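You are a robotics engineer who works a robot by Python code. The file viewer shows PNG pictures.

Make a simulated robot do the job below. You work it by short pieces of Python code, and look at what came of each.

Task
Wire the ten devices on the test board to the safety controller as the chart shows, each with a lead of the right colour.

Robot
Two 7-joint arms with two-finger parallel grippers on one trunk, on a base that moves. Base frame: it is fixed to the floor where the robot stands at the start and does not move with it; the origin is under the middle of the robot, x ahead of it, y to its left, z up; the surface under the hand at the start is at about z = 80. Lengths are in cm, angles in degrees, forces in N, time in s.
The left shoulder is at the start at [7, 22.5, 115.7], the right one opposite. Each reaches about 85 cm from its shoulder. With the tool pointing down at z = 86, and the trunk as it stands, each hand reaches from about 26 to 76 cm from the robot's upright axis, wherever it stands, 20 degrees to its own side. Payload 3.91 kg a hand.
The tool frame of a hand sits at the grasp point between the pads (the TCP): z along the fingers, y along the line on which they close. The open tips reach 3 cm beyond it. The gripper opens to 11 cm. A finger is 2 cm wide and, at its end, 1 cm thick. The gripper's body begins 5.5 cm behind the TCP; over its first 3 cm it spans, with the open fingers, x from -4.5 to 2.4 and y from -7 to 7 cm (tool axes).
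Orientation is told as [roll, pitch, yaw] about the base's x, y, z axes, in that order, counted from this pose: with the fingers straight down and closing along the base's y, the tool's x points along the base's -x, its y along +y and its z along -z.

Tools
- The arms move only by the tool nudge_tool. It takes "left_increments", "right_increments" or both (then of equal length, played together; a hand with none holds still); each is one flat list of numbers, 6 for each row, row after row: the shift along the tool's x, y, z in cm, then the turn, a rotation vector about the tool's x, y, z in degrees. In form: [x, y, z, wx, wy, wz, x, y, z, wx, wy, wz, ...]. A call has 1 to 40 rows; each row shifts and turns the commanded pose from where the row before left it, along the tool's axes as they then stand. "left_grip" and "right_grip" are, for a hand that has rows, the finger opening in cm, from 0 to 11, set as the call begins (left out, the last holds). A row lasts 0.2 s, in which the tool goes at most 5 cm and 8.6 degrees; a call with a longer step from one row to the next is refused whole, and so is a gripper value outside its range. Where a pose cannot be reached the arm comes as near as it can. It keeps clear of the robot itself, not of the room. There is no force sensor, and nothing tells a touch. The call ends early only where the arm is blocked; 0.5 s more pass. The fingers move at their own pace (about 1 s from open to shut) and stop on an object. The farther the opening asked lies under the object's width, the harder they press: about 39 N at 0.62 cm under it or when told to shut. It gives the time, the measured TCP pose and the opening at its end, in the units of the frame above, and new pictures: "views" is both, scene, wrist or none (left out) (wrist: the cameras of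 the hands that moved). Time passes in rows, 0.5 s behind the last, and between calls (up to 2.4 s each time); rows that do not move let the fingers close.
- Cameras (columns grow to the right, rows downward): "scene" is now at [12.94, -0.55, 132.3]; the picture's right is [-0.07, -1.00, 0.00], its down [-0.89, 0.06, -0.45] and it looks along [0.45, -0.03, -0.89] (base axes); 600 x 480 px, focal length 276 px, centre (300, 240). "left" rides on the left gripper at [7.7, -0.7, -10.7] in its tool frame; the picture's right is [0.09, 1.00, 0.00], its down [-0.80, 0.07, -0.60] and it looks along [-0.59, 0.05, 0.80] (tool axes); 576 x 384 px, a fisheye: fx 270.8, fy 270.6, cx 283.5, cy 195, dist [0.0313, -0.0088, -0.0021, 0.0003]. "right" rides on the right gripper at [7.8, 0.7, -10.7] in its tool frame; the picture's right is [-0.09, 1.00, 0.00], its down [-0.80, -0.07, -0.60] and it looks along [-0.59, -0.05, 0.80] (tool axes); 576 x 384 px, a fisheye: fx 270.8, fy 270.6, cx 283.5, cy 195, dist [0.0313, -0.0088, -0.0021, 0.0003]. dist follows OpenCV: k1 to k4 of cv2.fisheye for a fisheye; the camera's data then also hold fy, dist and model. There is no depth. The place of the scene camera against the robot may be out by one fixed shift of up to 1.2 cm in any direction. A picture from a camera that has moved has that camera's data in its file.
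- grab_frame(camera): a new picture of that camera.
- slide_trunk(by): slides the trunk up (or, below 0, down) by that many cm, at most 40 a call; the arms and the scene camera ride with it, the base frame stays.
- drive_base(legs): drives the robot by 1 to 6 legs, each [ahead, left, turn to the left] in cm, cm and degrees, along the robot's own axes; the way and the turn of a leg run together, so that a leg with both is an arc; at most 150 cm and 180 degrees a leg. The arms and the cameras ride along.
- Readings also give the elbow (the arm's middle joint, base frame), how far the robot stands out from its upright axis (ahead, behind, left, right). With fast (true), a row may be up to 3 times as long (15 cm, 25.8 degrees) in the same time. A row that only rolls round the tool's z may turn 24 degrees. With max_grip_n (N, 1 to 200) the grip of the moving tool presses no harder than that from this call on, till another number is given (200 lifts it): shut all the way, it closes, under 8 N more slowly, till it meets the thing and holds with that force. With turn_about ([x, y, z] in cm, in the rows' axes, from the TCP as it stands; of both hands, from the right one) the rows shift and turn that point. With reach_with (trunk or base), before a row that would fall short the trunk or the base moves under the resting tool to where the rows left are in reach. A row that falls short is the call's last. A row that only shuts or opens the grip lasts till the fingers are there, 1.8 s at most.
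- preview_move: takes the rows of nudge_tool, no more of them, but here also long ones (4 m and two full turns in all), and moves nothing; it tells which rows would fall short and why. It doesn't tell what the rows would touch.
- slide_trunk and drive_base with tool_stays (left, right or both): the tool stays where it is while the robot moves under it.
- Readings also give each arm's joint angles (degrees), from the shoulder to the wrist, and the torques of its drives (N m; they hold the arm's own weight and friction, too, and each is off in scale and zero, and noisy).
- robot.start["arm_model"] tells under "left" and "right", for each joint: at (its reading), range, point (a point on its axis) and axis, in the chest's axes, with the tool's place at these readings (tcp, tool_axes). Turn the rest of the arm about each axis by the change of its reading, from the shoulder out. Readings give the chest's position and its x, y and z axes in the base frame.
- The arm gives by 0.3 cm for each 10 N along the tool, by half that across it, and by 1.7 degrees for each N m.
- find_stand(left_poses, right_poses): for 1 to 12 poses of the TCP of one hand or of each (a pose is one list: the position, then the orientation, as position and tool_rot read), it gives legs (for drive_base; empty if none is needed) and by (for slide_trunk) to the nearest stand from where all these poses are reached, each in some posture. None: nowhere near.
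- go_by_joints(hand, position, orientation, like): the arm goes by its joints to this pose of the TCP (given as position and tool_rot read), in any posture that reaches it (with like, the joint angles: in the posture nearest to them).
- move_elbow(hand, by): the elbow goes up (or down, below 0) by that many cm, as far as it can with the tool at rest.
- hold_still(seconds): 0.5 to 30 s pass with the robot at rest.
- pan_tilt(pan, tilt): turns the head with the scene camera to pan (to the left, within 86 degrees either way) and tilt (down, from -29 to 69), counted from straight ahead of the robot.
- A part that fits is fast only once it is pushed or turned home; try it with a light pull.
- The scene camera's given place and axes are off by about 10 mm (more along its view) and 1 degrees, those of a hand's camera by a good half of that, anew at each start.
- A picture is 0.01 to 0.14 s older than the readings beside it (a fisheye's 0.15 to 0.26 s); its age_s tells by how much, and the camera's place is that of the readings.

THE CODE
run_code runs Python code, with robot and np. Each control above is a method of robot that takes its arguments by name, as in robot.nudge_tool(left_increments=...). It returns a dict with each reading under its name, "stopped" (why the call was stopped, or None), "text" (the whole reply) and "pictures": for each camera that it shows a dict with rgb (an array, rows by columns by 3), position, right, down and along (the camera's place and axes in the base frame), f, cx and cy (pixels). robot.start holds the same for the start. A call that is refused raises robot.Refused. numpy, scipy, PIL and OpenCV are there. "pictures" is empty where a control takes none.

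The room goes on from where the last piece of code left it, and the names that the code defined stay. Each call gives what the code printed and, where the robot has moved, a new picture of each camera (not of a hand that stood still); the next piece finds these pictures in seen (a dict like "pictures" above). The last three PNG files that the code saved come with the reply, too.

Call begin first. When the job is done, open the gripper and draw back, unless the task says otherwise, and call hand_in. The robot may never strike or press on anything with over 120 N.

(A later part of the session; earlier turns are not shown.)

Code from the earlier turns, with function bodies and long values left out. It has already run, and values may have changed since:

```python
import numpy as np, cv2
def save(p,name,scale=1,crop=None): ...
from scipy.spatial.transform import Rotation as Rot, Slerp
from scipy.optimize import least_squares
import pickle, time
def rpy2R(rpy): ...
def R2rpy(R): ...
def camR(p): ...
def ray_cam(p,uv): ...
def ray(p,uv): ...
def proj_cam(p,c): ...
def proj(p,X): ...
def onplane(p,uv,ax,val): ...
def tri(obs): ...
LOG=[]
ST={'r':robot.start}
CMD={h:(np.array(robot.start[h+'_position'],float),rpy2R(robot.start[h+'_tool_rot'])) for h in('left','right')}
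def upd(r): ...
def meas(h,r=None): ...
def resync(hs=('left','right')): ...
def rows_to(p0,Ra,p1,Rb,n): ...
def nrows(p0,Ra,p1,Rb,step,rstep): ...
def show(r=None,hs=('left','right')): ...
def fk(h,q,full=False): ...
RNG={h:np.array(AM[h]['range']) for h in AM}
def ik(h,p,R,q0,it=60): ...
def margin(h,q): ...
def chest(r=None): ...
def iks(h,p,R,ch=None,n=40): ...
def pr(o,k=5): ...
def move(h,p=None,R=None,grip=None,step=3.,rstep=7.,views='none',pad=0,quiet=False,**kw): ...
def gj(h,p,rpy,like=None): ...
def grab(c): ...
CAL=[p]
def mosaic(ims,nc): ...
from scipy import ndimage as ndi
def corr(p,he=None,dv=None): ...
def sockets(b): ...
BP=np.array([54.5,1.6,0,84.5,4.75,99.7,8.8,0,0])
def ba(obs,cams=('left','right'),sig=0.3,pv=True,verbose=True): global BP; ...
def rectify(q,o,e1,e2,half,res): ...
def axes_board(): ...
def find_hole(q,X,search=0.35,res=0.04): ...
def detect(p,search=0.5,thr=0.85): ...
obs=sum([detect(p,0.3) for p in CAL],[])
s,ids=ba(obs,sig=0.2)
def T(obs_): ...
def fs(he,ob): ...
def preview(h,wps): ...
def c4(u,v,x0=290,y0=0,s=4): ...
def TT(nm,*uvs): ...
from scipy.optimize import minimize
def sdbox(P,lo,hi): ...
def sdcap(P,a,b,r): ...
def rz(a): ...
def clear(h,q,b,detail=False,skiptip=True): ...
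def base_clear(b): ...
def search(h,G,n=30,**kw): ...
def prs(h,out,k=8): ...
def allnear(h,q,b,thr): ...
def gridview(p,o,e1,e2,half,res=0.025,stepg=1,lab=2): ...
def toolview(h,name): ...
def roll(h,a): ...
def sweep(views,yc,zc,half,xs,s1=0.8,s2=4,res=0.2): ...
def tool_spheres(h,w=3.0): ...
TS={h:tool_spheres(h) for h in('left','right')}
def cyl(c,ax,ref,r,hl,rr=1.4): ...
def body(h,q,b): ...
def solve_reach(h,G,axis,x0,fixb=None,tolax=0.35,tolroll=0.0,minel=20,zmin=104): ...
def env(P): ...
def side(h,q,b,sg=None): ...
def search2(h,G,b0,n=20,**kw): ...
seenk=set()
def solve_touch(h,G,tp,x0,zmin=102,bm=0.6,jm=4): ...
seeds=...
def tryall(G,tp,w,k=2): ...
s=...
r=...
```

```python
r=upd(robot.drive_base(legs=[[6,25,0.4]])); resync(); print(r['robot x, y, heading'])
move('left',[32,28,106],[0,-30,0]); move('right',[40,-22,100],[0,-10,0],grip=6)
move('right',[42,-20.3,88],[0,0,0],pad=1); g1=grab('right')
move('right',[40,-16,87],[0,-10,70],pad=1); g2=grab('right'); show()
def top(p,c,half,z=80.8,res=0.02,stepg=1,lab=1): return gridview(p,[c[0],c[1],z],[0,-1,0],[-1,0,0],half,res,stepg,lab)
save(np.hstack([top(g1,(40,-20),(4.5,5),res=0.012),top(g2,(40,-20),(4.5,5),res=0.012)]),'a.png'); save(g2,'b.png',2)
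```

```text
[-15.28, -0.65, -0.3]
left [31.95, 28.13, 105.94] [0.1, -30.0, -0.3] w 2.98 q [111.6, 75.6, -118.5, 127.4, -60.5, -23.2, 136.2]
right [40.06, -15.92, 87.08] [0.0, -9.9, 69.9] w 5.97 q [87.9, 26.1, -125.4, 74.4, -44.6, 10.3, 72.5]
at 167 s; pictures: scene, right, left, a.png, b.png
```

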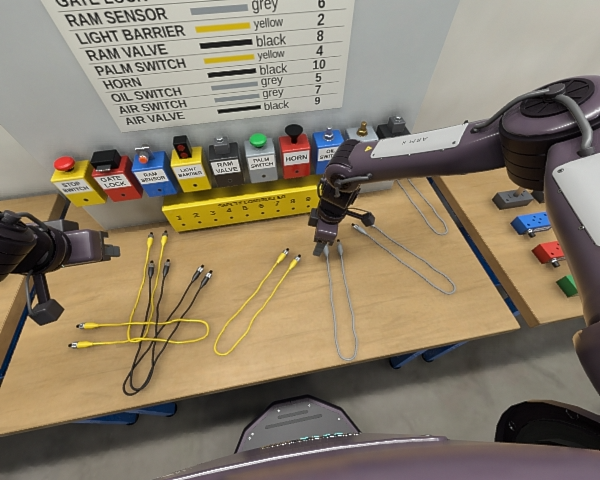

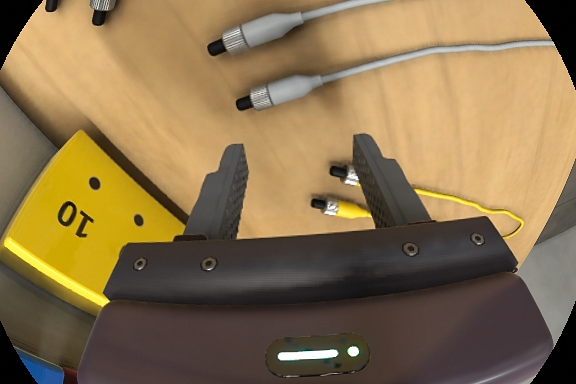

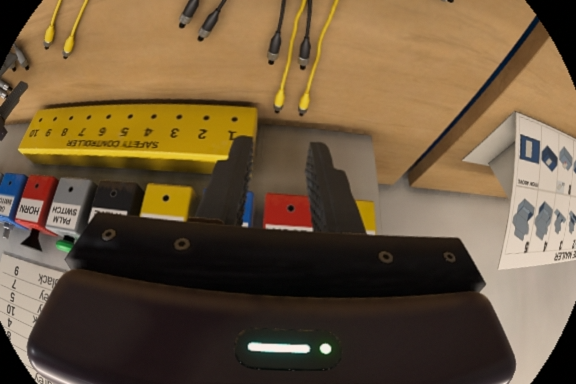

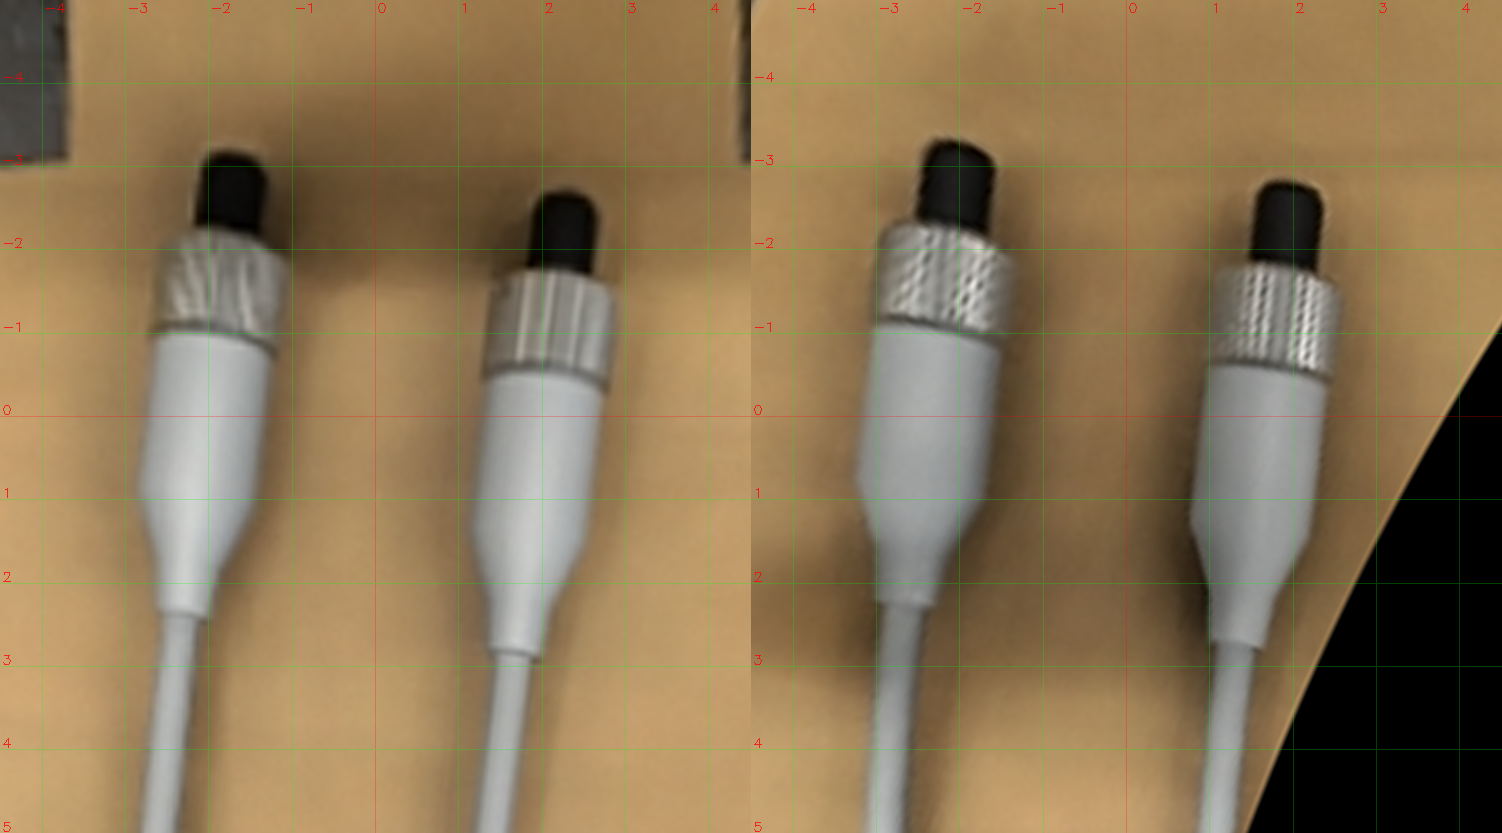

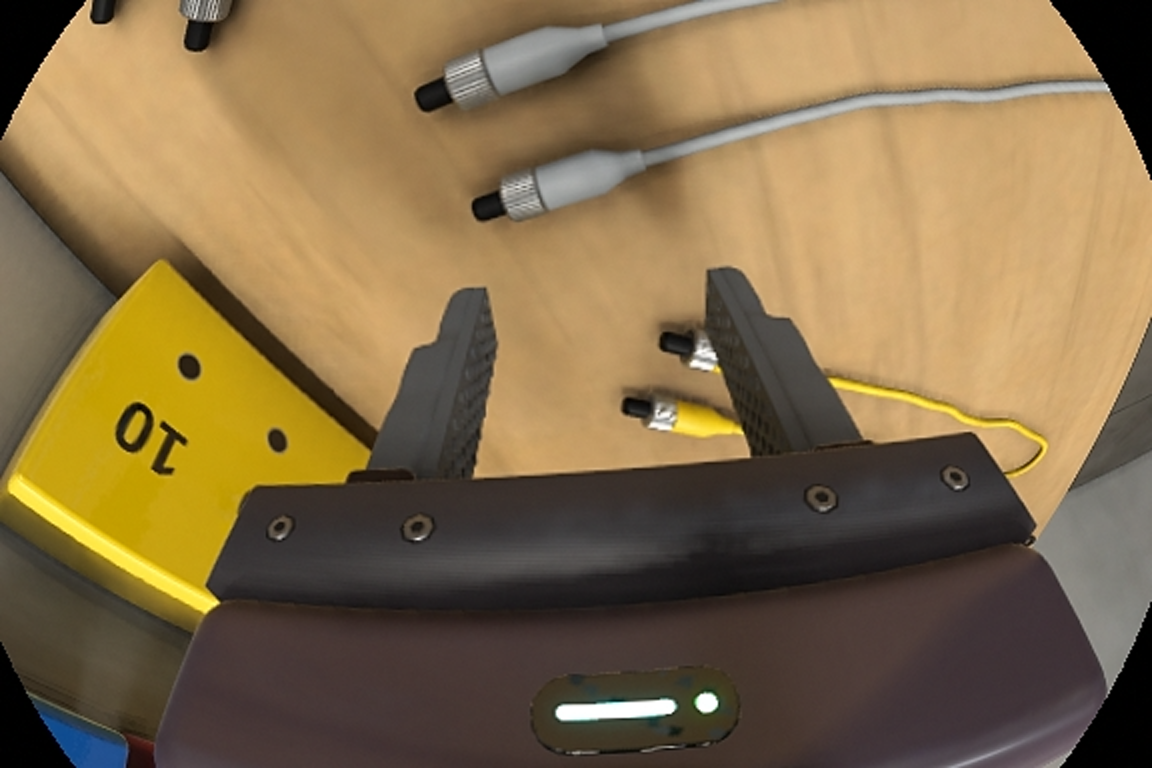

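```python
def plug_contour(q,tip,a,parts='all'):
    cam=q['position']; a=a/np.linalg.norm(a); v=cam-(tip-2*a); u=v-a*(v@a); u/=np.linalg.norm(u); n=np.cross(a,u)
    P_=[];N_=[];W_=[]
    behind=(cam-tip)@a<0; cosv=abs((cam-tip)@a)/np.linalg.norm(cam-tip); hide=cosv/np.sqrt(1-cosv**2+1e-6)
    prof=[(s,0.40,2.0) for s in np.linspace(0.2,0.95,6) if not(behind and s>1.05-0.63*hide)]+[(s,0.75,0.6) for s in np.linspace(1.25,2.15,6)]
    if parts=='all': prof+=[(s,0.70,1.0) for s in np.linspace(2.45,4.05,10)]+[(s,0.70-(s-4.2)*0.42,0.7) for s in(4.5,4.8)]+[(s,0.33,0.7) for s in(5.2,5.45)]
    for s,r,w in prof:
        for sg in(1,-1): P_.append(tip-s*a+sg*r*n);N_.append(sg*n);W_.append(w)
    sg=1 if behind else -1
    vv=(tip-cam)/np.linalg.norm(tip-cam)
    for t in np.linspace(-1.2,1.2,9):
        d=sg*np.cos(t)*u+np.sin(t)*n; m=d-a*(d@vv)/(a@vv if abs(a@vv)>1e-3 else 1e-3); m/=np.linalg.norm(m)
        if m@a<0: m=a*1.0
        P_.append(tip-0.12*a+0.28*d+0.12*m);N_.append(m);W_.append(2.0)
    for t in np.linspace(-0.45,0.45,5):   # nut's front rim against the nose
        if behind: P_.append(tip-1.1*a+0.72*(np.cos(t)*u+np.sin(t)*n));N_.append(a);W_.append(1.0)
    P_=np.array(P_);N_=np.array(N_); uv=proj(q,P_); nn=proj(q,P_+0.01*N_)-uv; nn/=np.linalg.norm(nn,axis=1,keepdims=True)+1e-9
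    return uv,nn,np.array(W_)
def samp(im,uv): 
    return np.stack([ndi.map_coordinates(im[...,c],[uv[:,1],uv[:,0]],order=1,mode='nearest') for c in range(3)],-1)
def feat(rgb,sig):
    f=np.sqrt(rgb.astype(np.float32)/255); f=cv2.GaussianBlur(f,(0,0),sig); m=f.mean(2,keepdims=True); return m+2.0*(f-m)
def plug_score(q,F,tip,a,d,parts):
    uv,nn,w=plug_contour(q,tip,a,parts); df=np.linalg.norm(samp(F,uv+d*nn)-samp(F,uv-d*nn),axis=1)
    return (w*np.tanh(df/0.5)).sum()/w.sum()
def dirv(yaw,pit=0): yaw,pit=np.radians([yaw,pit]); return np.array([np.cos(yaw)*np.cos(pit),np.sin(yaw)*np.cos(pit),np.sin(pit)])
def fit_lying(p,tip0,yaw0,z=80.75,rad=0.6,dy=12,q=None):
    q=q or corr(p); F=feat(q['rgb'],1.3); best=[]
    for dx in np.arange(-rad,rad+.01,0.2):
        for dy_ in np.arange(-rad,rad+.01,0.2):
            for da in np.arange(-dy,dy+.1,4):
                x=np.array([tip0[0]+dx,tip0[1]+dy_,(yaw0+da)/20]); best.append((plug_score(q,F,np.r_[x[:2],z],dirv(x[2]*20),1.8,'all'),x))
    best.sort(key=lambda b:-b[0]); F=feat(q['rgb'],0.6); res=[]
    for s,x in best[:3]:
        r=minimize(lambda x:-plug_score(q,F,np.r_[x[:2],z],dirv(x[2]*20),1.0,'all'),x,method='Nelder-Mead',options=dict(initial_simplex=x+np.vstack([np.zeros(3),0.08*np.eye(3)]),xatol=0.003,fatol=1e-4)); res.append((r.fun,r.x))
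    f,x=min(res,key=lambda r:r[0]); return np.r_[x[:2],z],x[2]*20,-f
def overlay(p,plugs,c=None,half=45,s=7,parts='all',pts=(),q=None,flip=True):
    q=q or corr(p); c=proj(q,plugs[0][0]-2*plugs[0][1]) if c is None else np.array(c,float)
    M=np.array([[s,0,s*(half-c[0])],[0,s,s*(half-c[1])]],float); im=cv2.warpAffine(q['rgb'],M,(2*half*s,2*half*s),flags=cv2.INTER_CUBIC)
    im=(255*(im/255.)**0.75).astype(np.uint8)
    for tip,a in plugs:
        for u in plug_contour(q,tip,a,parts)[0]: cv2.circle(im,tuple(int(round(x)) for x in M@np.r_[u,1]),2,(255,0,0),-1)
    for X in pts: cv2.circle(im,tuple(int(round(x)) for x in M@np.r_[proj(q,X),1]),2,(0,255,0),-1)
    return np.ascontiguousarray(im[::-1,::-1]) if flip and p['cam']!='scene' else im
t0=time.time(); ims=[]
for g in(g1,g2):
    L=[]
    for t in((43,-18.2),(42.6,-22.2)):
        tip,yaw,sc_=fit_lying(g,t,-5); print(tip,round(yaw,1),round(sc_,2)); L.append((tip,dirv(yaw)))
    ims.append(overlay(g,L,proj(corr(g),np.array([40.5,-20,80.8])),70,5))
save(np.hstack(ims),'a.png'); print(time.time()-t0)
SIG=np.array([0.3,0.3,0.2,0.25,0.06,0.05,0.03])
def jac(h,r,pt=None,nj=7):
    c,C=chest(r); p,Rt,pts,axs=fk(h,r[h+'_joint angles'],True); W=pts@C.T+c; A=axs@C.T
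    X=C@(p+Rt@(np.array([0,0,2.5]) if pt is None else pt))+c; J=np.cross(A,X-W)/100; J[nj:]=0; return J
def force(h,r,r0,pt=None):
    # force of the world on the hand (N), relative to state r0
    d=np.array(r[h+'_joint torques'])-np.array(r0[h+'_joint torques']); J=jac(h,r,pt)
    return -np.linalg.lstsq(J/SIG[:,None],d/SIG,rcond=None)[0]
```

```text
[ 43.04 -18.31  80.75] -6.8 0.56
[ 42.58 -22.28  80.75] -6.4 0.55
[ 43.21 -18.    80.75] -7.0 0.62
[ 42.73 -21.98  80.75] -7.1 0.64
2.7800278663635254
at 167 s; pictures: a.png
```

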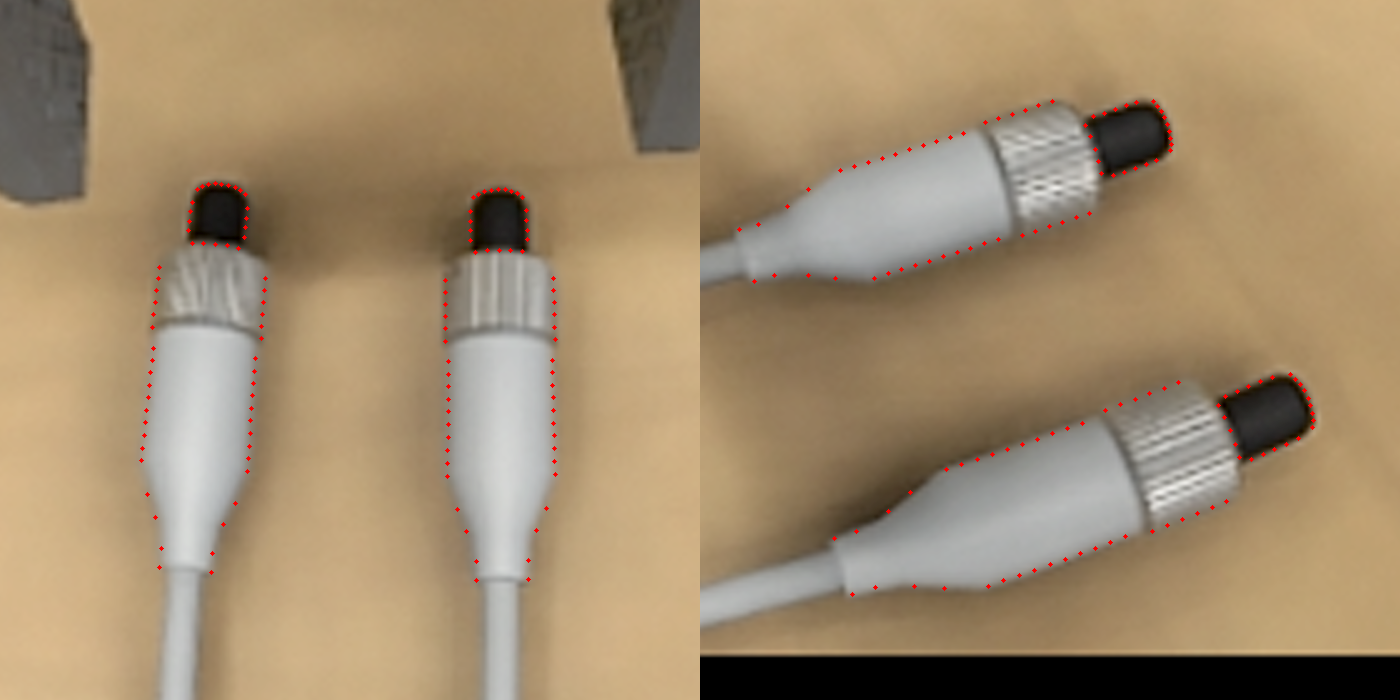

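```python
move('right',[42,-18,98],[0,-20,70],grip=11)
ex=[([44,-14,96],[0,-35,70]),([44,-8,106],[0,-40,60]),([42,-12,100],[-25,-35,50]),([42,-14,102],[25,-35,20]),([42,-8,98],[0,-30,-35]),([44,-6,106],[0,-10,-30]),([46,-10,100],[0,0,0])]
for pp,o in ex:
    try: move('right',pp,o,pad=2); CAL.append(grab('right'))
    except RuntimeError: pass
move('right',[34,-28,102],[0,-30,0]); move('left',[38,20,100],[0,-30,-30],grip=11)
for pp,o in ex:
    pp=[pp[0],abs(pp[1])+2,pp[2]]; o=[-o[0],o[1],-o[2]]
    try: move('left',pp,o,pad=2); CAL.append(grab('left'))
    except RuntimeError: pass
move('left',[34,28,102],[0,-30,0])
CAL+= [g2]
obs=sum([detect(p,0.5) for p in CAL],[]); s,ids=ba(obs,sig=0.15)
dv=s.x[21:].reshape(-1,6)
for k,d in zip(ids,dv): print(k,LOG[k]['cam'],sum(o[0]['id']==k for o in obs),d[:3],np.degrees(d[3:]))
for g in(g1,g2): print(fit_lying(g,(43,-18.2),-7))
```

```text
STOPPED None ["right hand out of reach, approached as far as the arm can: row 2 (row 2: the arm would meet the robot's body; short by 1.8 cm and 3.0 degrees)"]
Traceback (most recent call last):
  File "code45", line 7, in <module>
    move('right',[34,-28,102],[0,-30,0]); move('left',[38,20,100],[0,-30,-30],grip=11)
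    ~~~~^^^^^^^^^^^^^^^^^^^^^^^^^^^^^^^^
  File "code9", line 14, in move
    print('STOPPED',r['stopped'],odd); resync([h]); raise RuntimeError('move stopped')
                                                    ^^^^^^^^^^^^^^^^^^^^^^^^^^^^^^^^^^
RuntimeError: move stopped
at 186 s; pictures: scene, right
```

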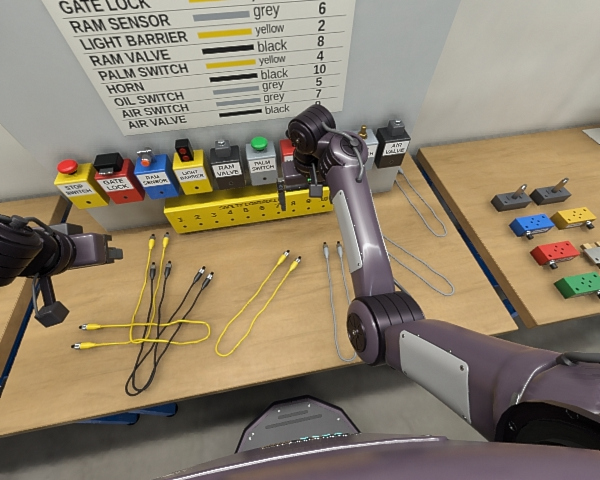

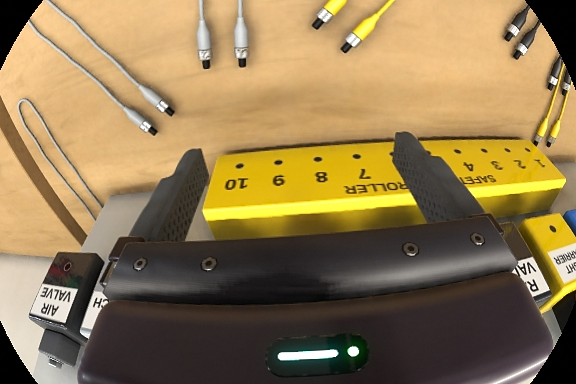

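```python
show(); print(ST['r']['right_elbow'])
r=upd(robot.drive_base(legs=[[-18,0,0]])); resync()
gj('right',[18,-28,102],[0,-30,0],[60,65,-72,115,-60,-36,126]); show()
upd(robot.pan_tilt(pan=0,tilt=52))
```

```text
left [31.86, 28.15, 105.88] [-0.1, -29.9, -0.1] w 2.98 q [114.4, 74.6, -123.8, 127.0, -57.6, -23.8, 135.9]
right [44.07, -12.88, 100.16] [0.1, -5.1, 0.1] w 10.96 q [31.8, -11.2, 3.5, 78.6, -38.0, -108.6, 38.0]
[8.75, -17.61, 108.36]
left [14.12, 27.96, 105.97] [0.0, -30.0, -0.2] w 2.98 q [114.6, 74.6, -123.7, 126.9, -57.8, -23.6, 135.9]
right [17.99, -27.97, 102.01] [0.0, -30.1, 0.0] w 10.96 q [60.0, 68.1, -69.1, 115.4, -62.9, -32.5, 124.7]
at 193 s; pictures: scene, right, left
```

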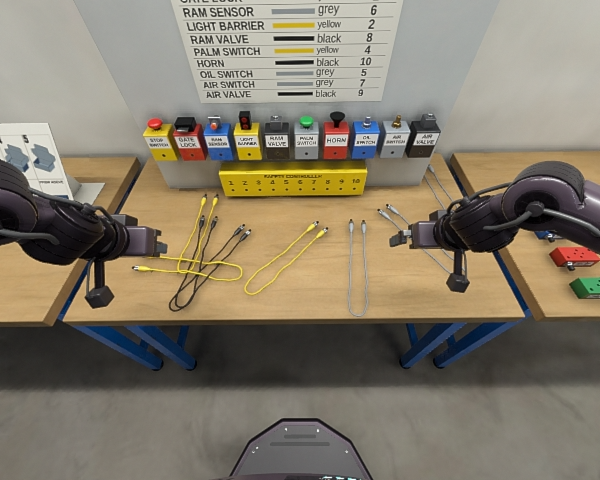

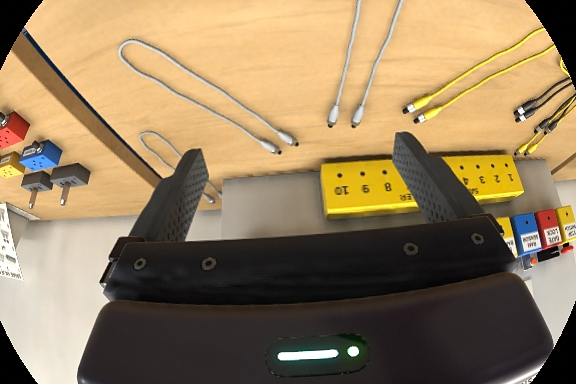

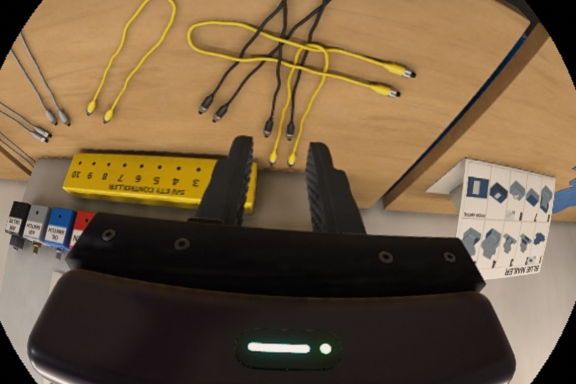

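```python
r=upd(robot.drive_base(legs=[[16,0,0]])); resync(); print(r['robot x, y, heading'])
move('left',[38,20,100],[0,-30,-30],grip=11)
for pp,o in ex[:4]+[([40,-16,87],[0,-10,70]),([46,-10,100],[0,0,0])]:
    pp=[pp[0],abs(pp[1])+2,pp[2]]; o=[-o[0],o[1],-o[2]]
    move('left',pp,o,pad=2); CAL.append(grab('left'))
move('left',[34,28,102],[0,-30,0]); show()
CAL+= [g2]
obs=sum([detect(p,0.5) for p in CAL],[]); s,ids=ba(obs,sig=0.15)
dv=s.x[21:].reshape(-1,6)
for k,d in zip(ids,dv): print(k,LOG[k]['cam'],sum(o[0]['id']==k for o in obs),d[:3],np.degrees(d[3:]))
for g in(g1,g2): print(fit_lying(g,(43,-18.2),-7))
```

```text
[-16.96, -0.65, -0.0]
left [33.83, 28.04, 102.27] [0.0, -30.2, 0.1] w 10.97 q [98.0, 69.5, -113.1, 117.3, -52.2, -26.0, 130.6]
right [34.14, -27.79, 102.21] [0.1, -30.1, 0.3] w 10.96 q [60.4, 68.2, -69.5, 115.5, -62.9, -32.4, 124.9]
rms px 0.05315160660929712 n 314
BP [53.738, 0.6984, 0.0006, 84.6193, 4.5926, 98.8079, 8.59, -0.0057, 0.0071]
left [-0.    0.63  0.29] [ 0.23  0.66 -0.42]
right [-0.69  0.4   0.34] [-0.99 -0.48  0.4 ]
view sd [0.05 0.08 0.06] [0.1  0.07 0.1 ]
15 right 8 [-0.04  0.09 -0.03] [0.04 0.04 0.04]
16 right 6 [ 0.04 -0.02  0.05] [-0.08 -0.05 -0.07]
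17 right 8 [ 0.1  -0.18  0.01] [-0.04  0.17 -0.25]
18 right 9 [-0.01  0.05  0.07] [ 0.15 -0.09 -0.01]
19 right 10 [ 0.02 -0.1  -0.01] [-0.01 -0.04 -0.07]
20 right 4 [-0.1   0.01  0.02] [0.04 0.01 0.01]
21 right 14 [ 0.11  0.17 -0.09] [-0.09 -0.01 -0.14]
22 right 18 [ 0.06  0.11 -0.11] [ 0.05 -0.07 -0.06]
23 right 12 [-0.01  0.02  0.04] [-0.03 -0.   -0.02]
24 left 9 [-0.06 -0.07  0.02] [-0.06 -0.02 -0.05]
25 left 7 [ 0.04 -0.03 -0.08] [ 0.1   0.03 -0.01]
26 left 10 [-0.05  0.    0.05] [ 0.02 -0.   -0.05]
27 left 7 [-0.06  0.05  0.06] [ 0.09 -0.01  0.05]
28 left 11 [-0.07  0.03 -0.03] [-0.09 -0.06 -0.17]
29 left 7 [0.03 0.02 0.07] [-0.    0.01 -0.05]
30 left 15 [-0.04  0.03 -0.05] [-0.    0.    0.05]
31 left 17 [-0.05  0.04  0.01] [ 0.13 -0.11  0.18]
32 left 11 [-0.02  0.04  0.08] [-0.1  -0.03  0.01]
52 right 2 [ 0.01 -0.1   0.02] [-0.06 -0.02 -0.02]
53 right 9 [-0.01 -0.03  0.08] [-0.33  0.02  0.17]
54 right 10 [ 0.01 -0.14  0.05] [ 0.11 -0.15  0.13]
55 right 10 [-0.03  0.12  0.09] [0.16 0.08 0.14]
56 right 15 [ 0.   -0.08 -0.17] [ 0.1   0.03 -0.02]
57 right 8 [ 0.    0.1  -0.02] [ 0.01 -0.01 -0.02]
58 right 12 [-0.01  0.03 -0.06] [0.03 0.07 0.07]
59 right 10 [ 0.07 -0.01 -0.05] [0.01 0.03 0.1 ]
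60 left 10 [-0.05 -0.08  0.02] [-0.09 -0.04  0.03]
61 left 10 [ 0.02 -0.1   0.05] [ 0.07 -0.08  0.17]
62 left 10 [0.11 0.05 0.03] [-0.08 -0.03  0.11]
63 left 14 [ 0.09  0.02 -0.05] [-0.03  0.11 -0.13]
64 left 1 [-0.05  0.05 -0.11] [0.04 0.08 0.02]
65 left 10 [-0.02 -0.14 -0.04] [-0.13  0.06 -0.09]
(array([ 43.07, -18.19,  80.75]), np.float64(-6.735016000929179), np.float64(0.5677132476588145))
(array([ 43.12, -17.95,  80.75]), np.float64(-7.083179048681091), np.float64(0.6182214221020171))
at 211 s; pictures: scene, right, left
```

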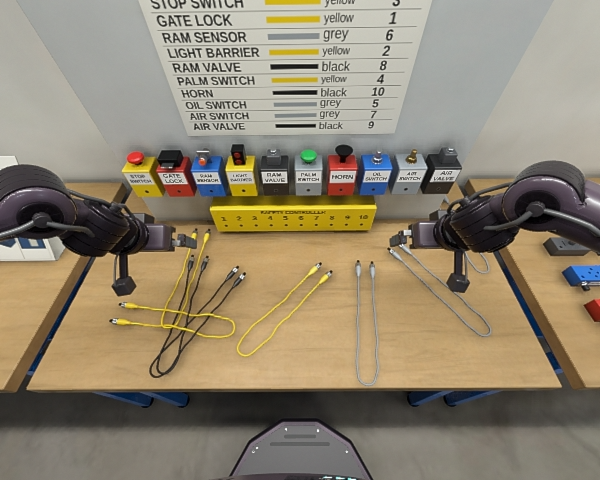

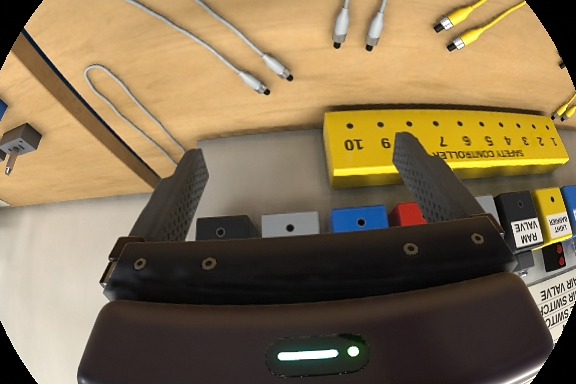

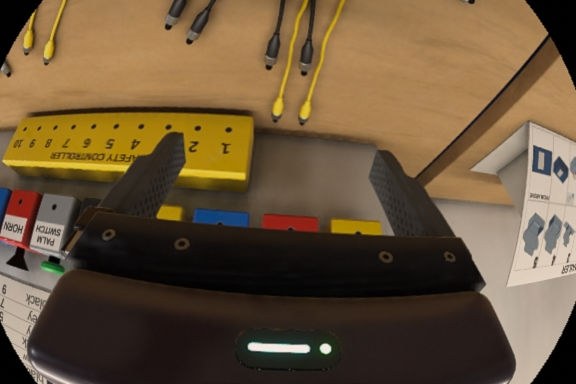

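```python
PIT=-25
move('right',[33,-30,86],[0,PIT,0],grip=3); move('right',[33,-30,84.0],pad=1)
r0=move('right',[33,-30,83.8])
for z in np.arange(83.7,82.55,-0.1):
    r=move('right',[33,-30,z],quiet=True); F=force('right',r,r0); print(round(z,2),r['right_position'],F.round(1))
    if F[2]>7: break
move('right',[33,-30,88]);
```

```text
83.7 [33.03, -29.9, 83.89] [-0.8  0.1  0.9]
83.6 [33.02, -29.94, 83.77] [-0.8  0.1  0.9]
83.5 [33.08, -30.06, 83.78] [-0.6 -0.1  0.6]
83.4 [32.85, -29.96, 83.54] [ 0.   0.  -0.3]
83.3 [32.95, -29.97, 83.49] [-0.6 -0.   0.6]
83.2 [33.15, -29.99, 83.45] [ 0.4  0.4 -1. ]
83.1 [33.04, -29.97, 83.33] [-1.1 -0.2  1.4]
83.0 [33.17, -29.87, 83.24] [-1.  -0.2  1.3]
82.9 [33.17, -29.9, 83.21] [ 1.4  1.2 -0.8]
82.8 [33.17, -29.9, 83.21] [-1.3  0.2  4.8]
82.7 [33.16, -29.9, 83.21] [-2.2 -0.1  7.7]
at 220 s; pictures: scene, right
```

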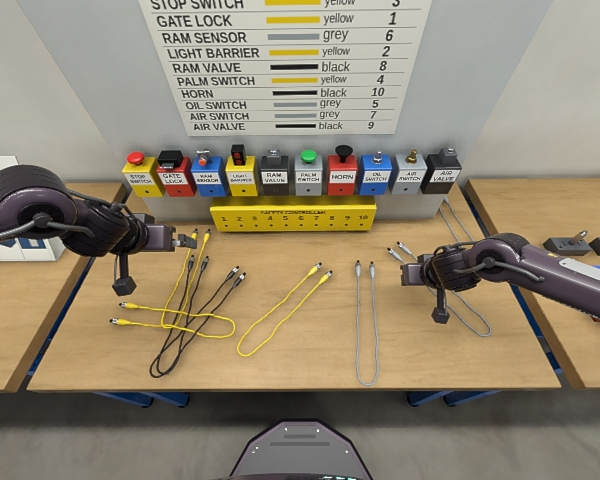

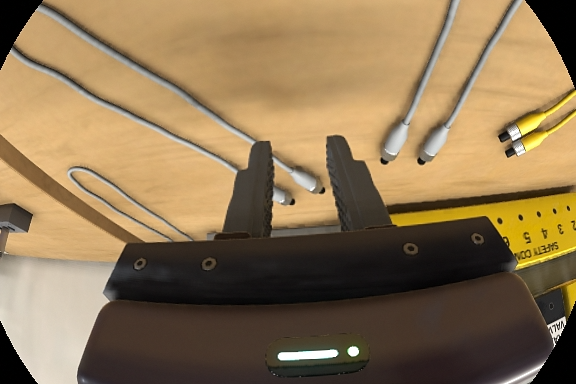

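```python
_move=move
def move(h,p=None,R=None,learn=True,**kw):
    prev=ST['r'][h+'_position']; r=_move(h,p,R,**kw)
    if learn and r[h+'_position']!=prev:
        pm,Rm=meas(h); pc,Rc=CMD[h]
        CMD[h]=(pc+0.3*(pm-pc),Rc@Rot.from_rotvec(0.3*Rot.from_matrix(Rc.T@Rm).as_rotvec()).as_matrix())
    return r
def localize(p,search=0.4,thr=0.88,verbose=False):
    ob=detect(p,search,thr); S=sockets(BP)
    if not ob: p['n']=0; return corr(p)
    def f(dv): return np.r_[(proj(corr(p,None,dv),S[[o[1] for o in ob]])-np.array([o[2] for o in ob])).ravel()/0.15,dv/np.r_[[0.1]*3,[0.002]*3]]
    s=least_squares(f,np.zeros(6),loss='soft_l1',f_scale=1.5); p['n']=len(ob); p['dv']=s.x
    if verbose: print('loc',[o[1] for o in ob],s.x[:3],np.degrees(s.x[3:]),(s.fun[:-6]*0.15).std().round(2))
    return corr(p,None,s.x)
# nominal camera-in-tool, averaged from the calibration views
CT={}
for h in('left','right'):
    ts=[];Rs=[]
    for p in CAL:
        if p['cam']==h:
            pt,Rt=meas(h,p['st']); q=corr(p); ts.append(Rt.T@(q['position']-pt)); Rs.append(Rt.T@camR(q))
    CT[h]=(np.mean(ts,0),Rot.from_matrix(np.array(Rs)).mean().as_matrix()); print(h,CT[h][0],np.std(ts,0))
def toolcam(p):
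    t,R=CT[p['cam']]; q=corr(p); q.update(position=t,right=R[:,0],down=R[:,1],along=R[:,2]); return q
def hand_from_cam(h,q):
    t,R=CT[h]; Rt=camR(q)@R.T; return q['position']-Rt@t,Rt
SG=4.1; ZG=83.3
def grasp_pose(tip,yaw,pit=PIT,sg=SG): return np.r_[tip[:2]-sg*dirv(yaw)[:2],ZG+(tip[2]-80.75)],rpy2R([0,pit,yaw])
def hover(h,tip,yaw,dz=4.0,grip=3.2,z=80.75,rad=0.8,name='a.png',via=None):
    tip=np.r_[tip[:2],z]; p,R=grasp_pose(tip,yaw)
    if via is not None: move(h,np.r_[p[:2]+dirv(yaw)[:2]*1.5,via],R,grip=grip)
    move(h,p+[0,0,dz]+1.5*dirv(yaw),R,grip=grip,pad=2); g=grab(h)
    t,y,sc_=fit_lying(g,tip,yaw,z,rad); print('plug',t,round(y,1),'score',round(sc_,2))
    if name: save(overlay(g,[(t,dirv(y))],half=70,s=4),name)
    return t,y
ps=grab('scene'); save(top(ps,(35,0),(65,27),res=0.075,stepg=5,lab=5),'b.png')
```

```text
left [  7.04  -0.54 -10.78] [0.07 0.08 0.11]
right [  7.31  -0.02 -10.62] [0.07 0.07 0.09]
at 220 s; pictures: b.png
```

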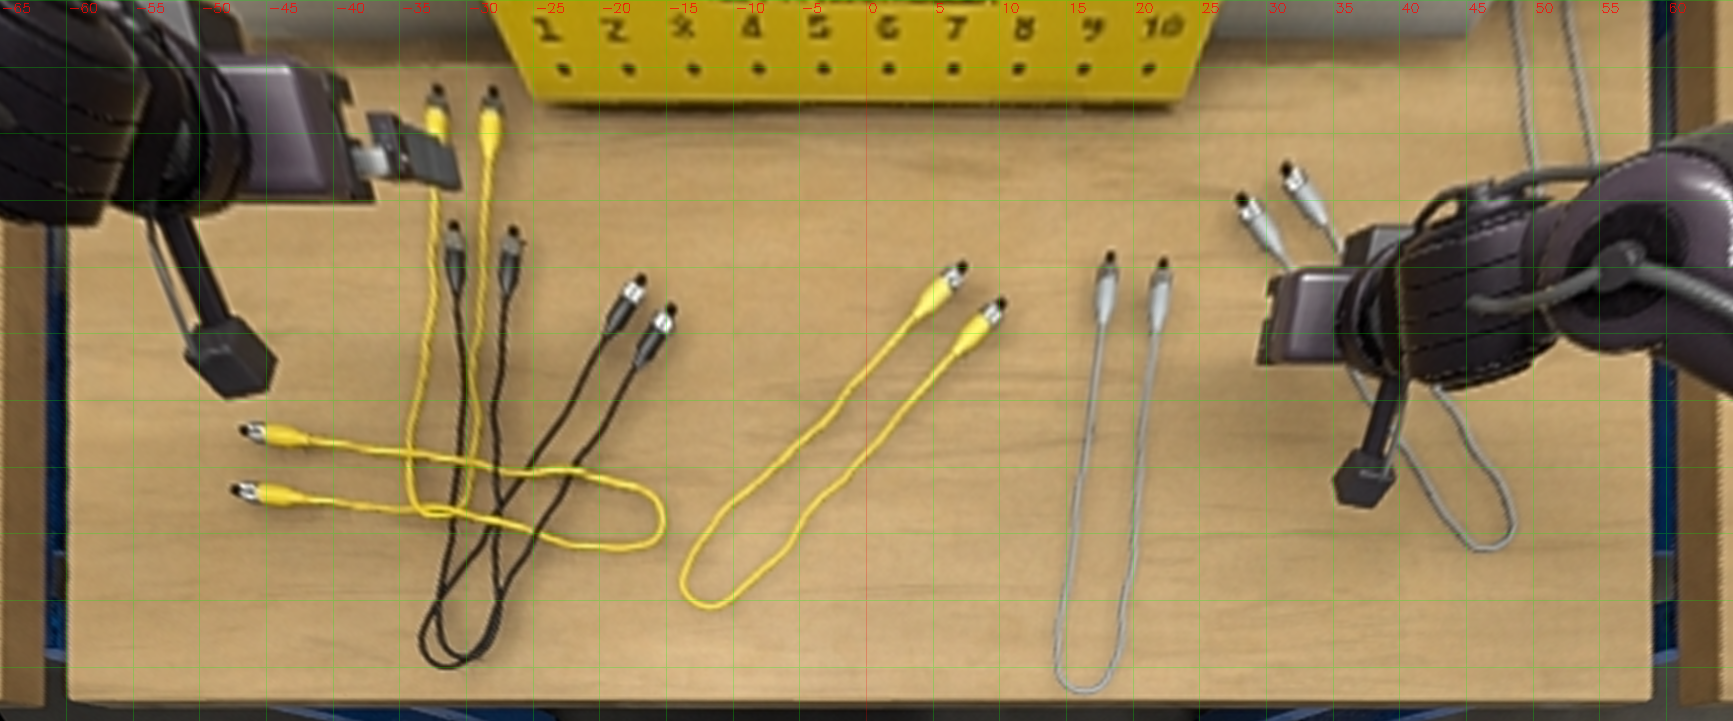

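```python
def top(p,c,half,z=80.6,res=0.075,g=5,q=None,gam=1.0):
    im,uv,X=rectify(q or corr(p),np.array([c[0],c[1],z],float),np.array([0,-1.,0]),np.array([-1.,0,0]),half,res); im=(255*(im/255.)**gam).astype(np.uint8); H,W=im.shape[:2]; ov=im.copy()
    for y in np.arange(np.ceil((c[1]-half[0])/g)*g,c[1]+half[0],g):
        u=int(round((W-1)/2-(y-c[1])/res)); cv2.line(ov,(u,0),(u,H),(0,0,255),1); cv2.putText(im,'%g'%y,(u+2,H-4),0,0.42,(255,0,0),1)
    for x in np.arange(np.ceil((c[0]-half[1])/g)*g,c[0]+half[1],g):
        v=int(round((H-1)/2-(x-c[0])/res)); cv2.line(ov,(0,v),(W,v),(0,0,255),1); cv2.putText(im,'%g'%x,(2,v-2),0,0.42,(255,0,0),1)
    return cv2.addWeighted(im,0.85,ov,0.15,0)
move('right',[34,-34,100],[0,-30,0])
t,y,sc_=fit_lying(ps,(42.4,-7.4),-42,rad=0.8); print(t,y,sc_)
t,y=hover('left',t,y,via=95); show()
```

```text
[42.28 -7.44 80.75] -44.241153157650714 0.5993865062599394
plug [42.3  -7.25 80.75] -43.4 score 0.58
left [40.52, -5.66, 87.33] [0.0, -24.9, -44.4] w 3.21 q [78.5, 6.9, -115.6, 66.1, -36.9, -7.5, 105.9]
right [33.91, -33.99, 100.23] [0.0, -29.7, -0.1] w 2.95 q [56.9, 76.3, -70.0, 112.6, -53.8, -26.7, 114.8]
at 226 s; pictures: scene, right, left, a.png
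```

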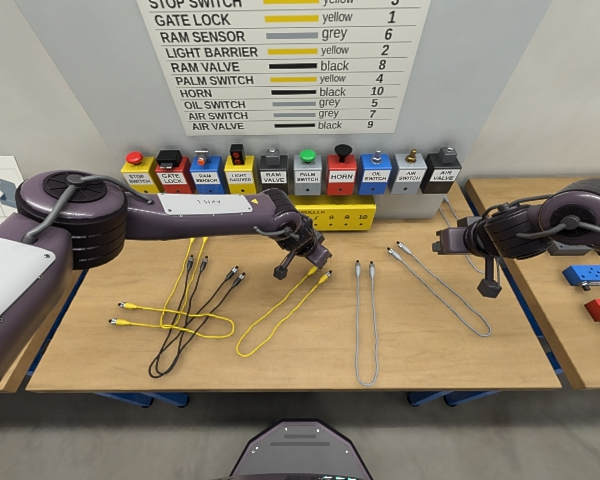

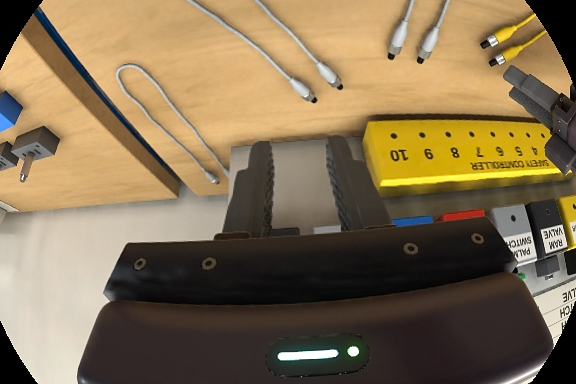

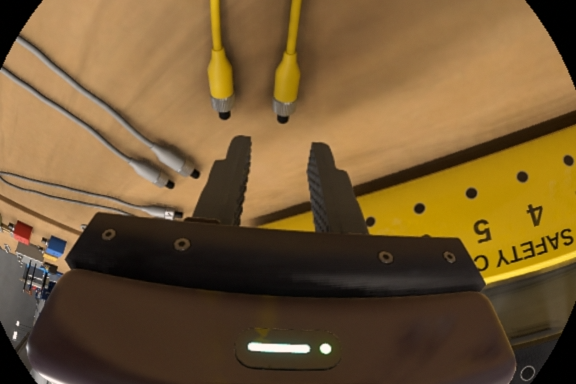

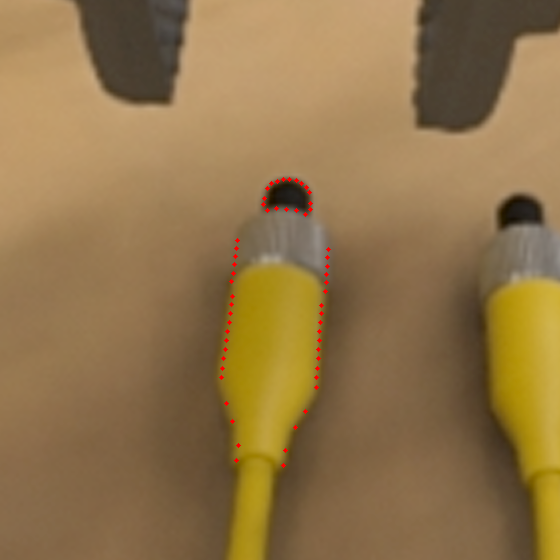

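```python
def close(h,w=0.0,n=1,**kw): return upd(robot.nudge_tool(**{h+'_increments':[0.]*6*n,h+'_grip':float(w)},**kw))
def take(h,t,y,grip=3.0,sg=SG):
    p,R=grasp_pose(t,y,sg=sg); move(h,p+[0,0,1.6],R,grip=grip); r0=move(h,p+[0,0,0.8],R); r=move(h,p,R,step=0.5,learn=False); F=force(h,r,r0)
    if F[2]>4: print('touch on the way down',F.round(1),meas(h)[0]-p); return False
    r=close(h,0); print('at',meas(h)[0]-p,'width',r[h+'_width'],'F',force(h,r,r0).round(1)); return True
take('left',t,y); gA=grab('left')
move('left',CMD['left'][0]+[0,0,4],step=1.5,pad=1); gB=grab('left'); print(ST['r']['left_width'])
Rg=rpy2R([0,PIT,0]); tipN=Rg.T@np.array([SG,0,80.75-ZG]); axN=Rg.T@np.array([1.,0,0]); print(tipN,axN)
save(np.hstack([overlay(g,[(tipN,axN)],q=toolcam(g),half=45,s=7) for g in(gA,gB)]),'a.png')
```

```text
at [0.12 0.05 0.1 ] width 1.35 F [-0.6  0.9  1.8]
1.35
[-2.64  0.    4.04] [-0.91  0.    0.42]
at 231 s; pictures: scene, left, a.png
```

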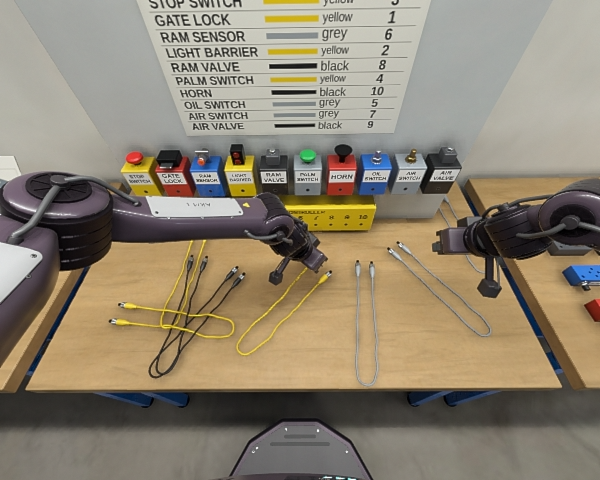

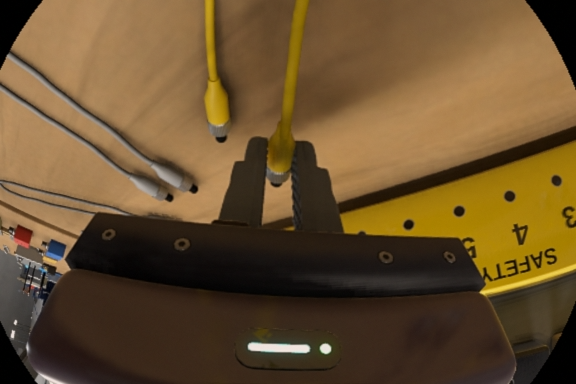

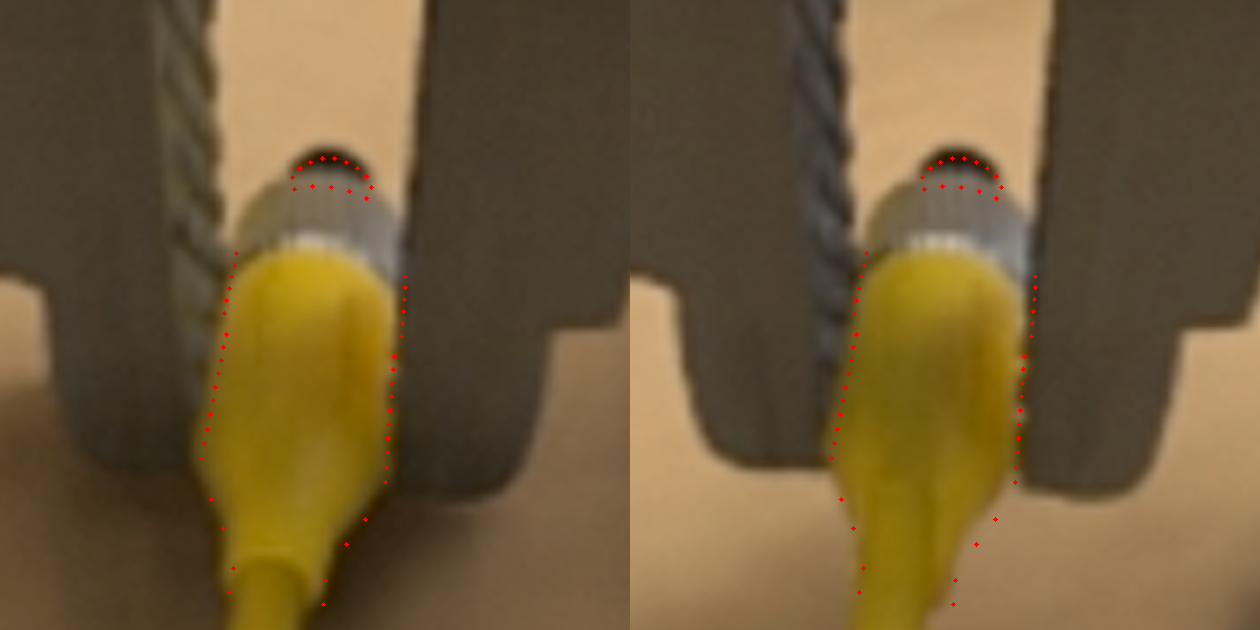

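```python
S=sockets(BP); print(S[3])
def pose_for(tipw,tipt,axt,yaw=0.):
    # hand pose that puts the held plug level at tipw
    pit=-np.degrees(np.arctan2(axt[2],-axt[0])); yw=np.degrees(np.arcsin(axt[1]))
    R=rpy2R([0,pit,yaw-yw]); return np.array(tipw)-R@tipt,R
p,R=pose_for(S[3]-[5,0,-2],tipN,axN); move('left',p,R,step=2)
p,R=pose_for(S[3]-[2,0,0],tipN,axN); move('left',p,R,step=1,pad=2)
move('right',[42,-20,96],[0,-30,60],grip=9); move('right',[44,-6,89],[0,-35,72],pad=2); show()
gL=grab('left'); gR=grab('right'); qL=localize(gL,verbose=True); qR=localize(gR,verbose=True)
pt,Rt=hand_from_cam('left',qL); tw=pt+Rt@tipN; aw=Rt@axN; print(tw-S[3],aw)
save(np.hstack([overlay(gL,[(tw,aw)],q=qL,pts=[S[3]]),overlay(gR,[(tw,aw)],q=qR,pts=[S[3]])]),'a.png')
```

```text
[53.73  7.59 84.62]
left [47.78, 7.76, 87.15] [0.2, -24.9, -0.2] w 1.35 q [74.9, 12.9, -107.8, 56.9, -46.3, -19.2, 132.8]
right [43.83, -5.98, 89.29] [0.0, -34.8, 71.7] w 9.04 q [62.6, 25.4, -82.1, 60.2, -47.7, 5.2, 45.2]
loc [0, 1, 4, 5, 6, 8] [ 0.03  0.17 -0.01] [-0.12 -0.   -0.06] 0.06
loc [1, 2, 3, 4, 6, 7, 8] [ 0.   -0.11 -0.  ] [0.08 0.   0.04] 0.05
[-1.91  0.15 -0.05] [ 1. -0. -0.]
at 238 s; pictures: scene, right, left, a.png
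```

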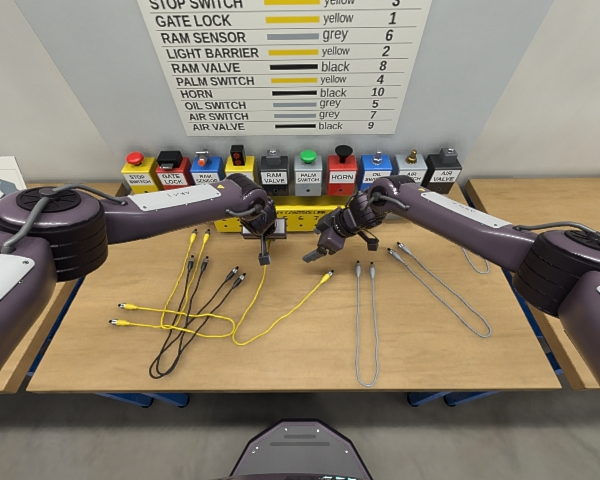

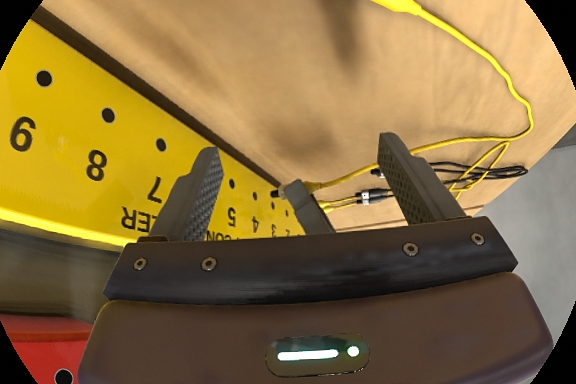

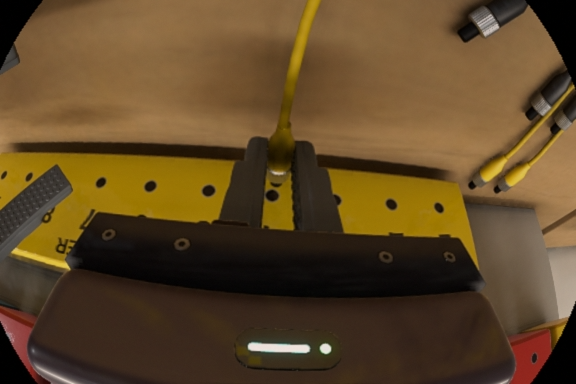

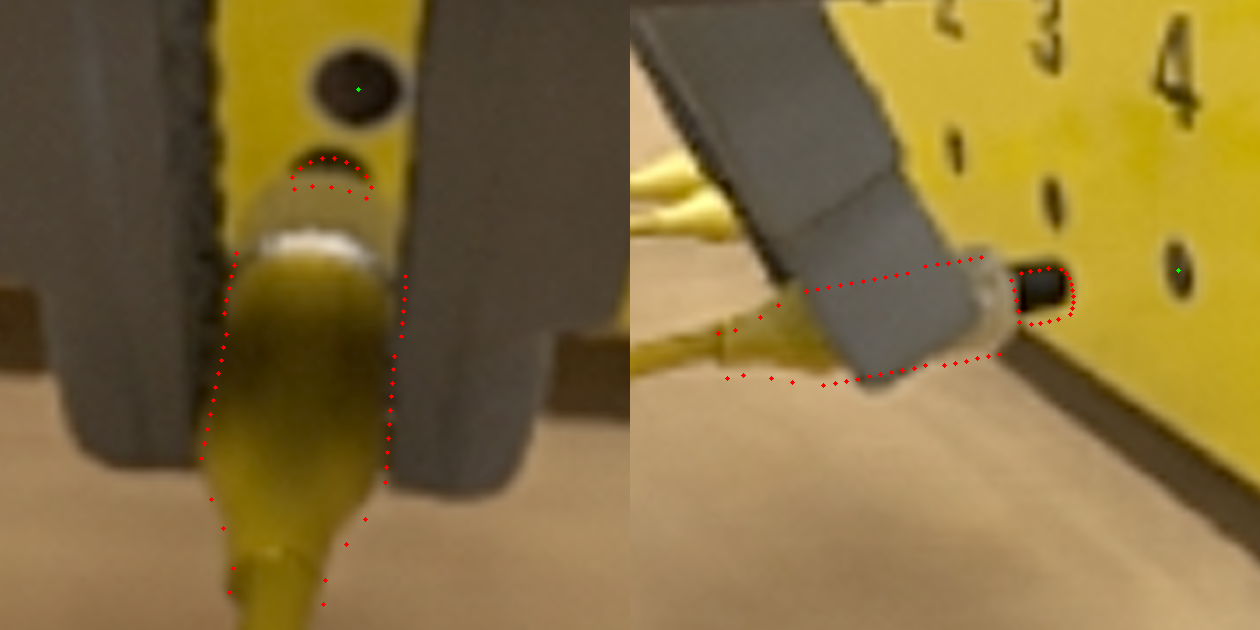

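```python
upN=np.array([-axN[2],0,axN[0]]); upN*=-np.sign(upN[2])
def fit_hand(g,tip0=None,ax0=None,rad=0.35):
    q=toolcam(g); tip0=tipN if tip0 is None else tip0; ax0=axN if ax0 is None else ax0; ey=np.array([0,1.,0]); up=np.cross(ax0,ey); up*=-np.sign(up[2])
    def mk(x): a=ax0+x[2]*0.3*ey+x[3]*0.3*up; return tip0+x[0]*up+x[1]*ey,a/np.linalg.norm(a)
    F=feat(q['rgb'],0.6); G=np.sqrt(cv2.GaussianBlur(q['rgb'].astype(np.float32),(0,0),0.5).mean(2,keepdims=True)/255).repeat(3,2)
    def sc_(x):
        t,a=mk(x); uv,nn,w=plug_contour(q,t,a); k=len(w)-14
        df=np.linalg.norm(samp(F,uv+nn)-samp(F,uv-nn),axis=1); s=0.5*(w[:k]*np.tanh(df[:k]/0.5)).sum()/w[:k].sum()
        dg=(samp(G,uv+nn)-samp(G,uv-nn))[:,0]
        return s+dg[k:k+9].mean()*2-dg[k+9:].mean()*1.0-0.02*((x[2]/0.1)**2+(x[3]/0.1)**2)
    c=[np.array([u,v,0,0]) for u in np.arange(-rad,rad+.01,0.05) for v in np.arange(-0.2,0.21,0.05)]; x=max(c,key=sc_)
    r=minimize(lambda x:-sc_(x),x,method='Nelder-Mead',options=dict(initial_simplex=x+np.vstack([np.zeros(4),0.04*np.eye(4)]),xatol=0.002,fatol=1e-4)); x=r.x
    t,a=mk(x); return t,a,x,-r.fun
for g in(gA,gB,gL):
    t_,a_,x,sc_=fit_hand(g); print(x,round(sc_,2))
tipT,axT=fit_hand(gL)[:2]
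tw=pt+Rt@tipT; aw=Rt@axT; print(tw-S[3],aw)
save(np.hstack([overlay(gL,[(tw,aw)],q=qL,pts=[S[3]],half=30,s=9),overlay(gR,[(tw,aw)],q=qR,pts=[S[3]],half=30,s=9)]),'a.png')
```

```text
[ 0.11  0.03  0.02 -0.06] 0.97
[ 0.11  0.03 -0.   -0.05] 1.01
[ 0.15  0.03  0.   -0.01] 0.72
[-1.91  0.18  0.09] [ 1. -0. -0.]
at 238 s; pictures: a.png
```

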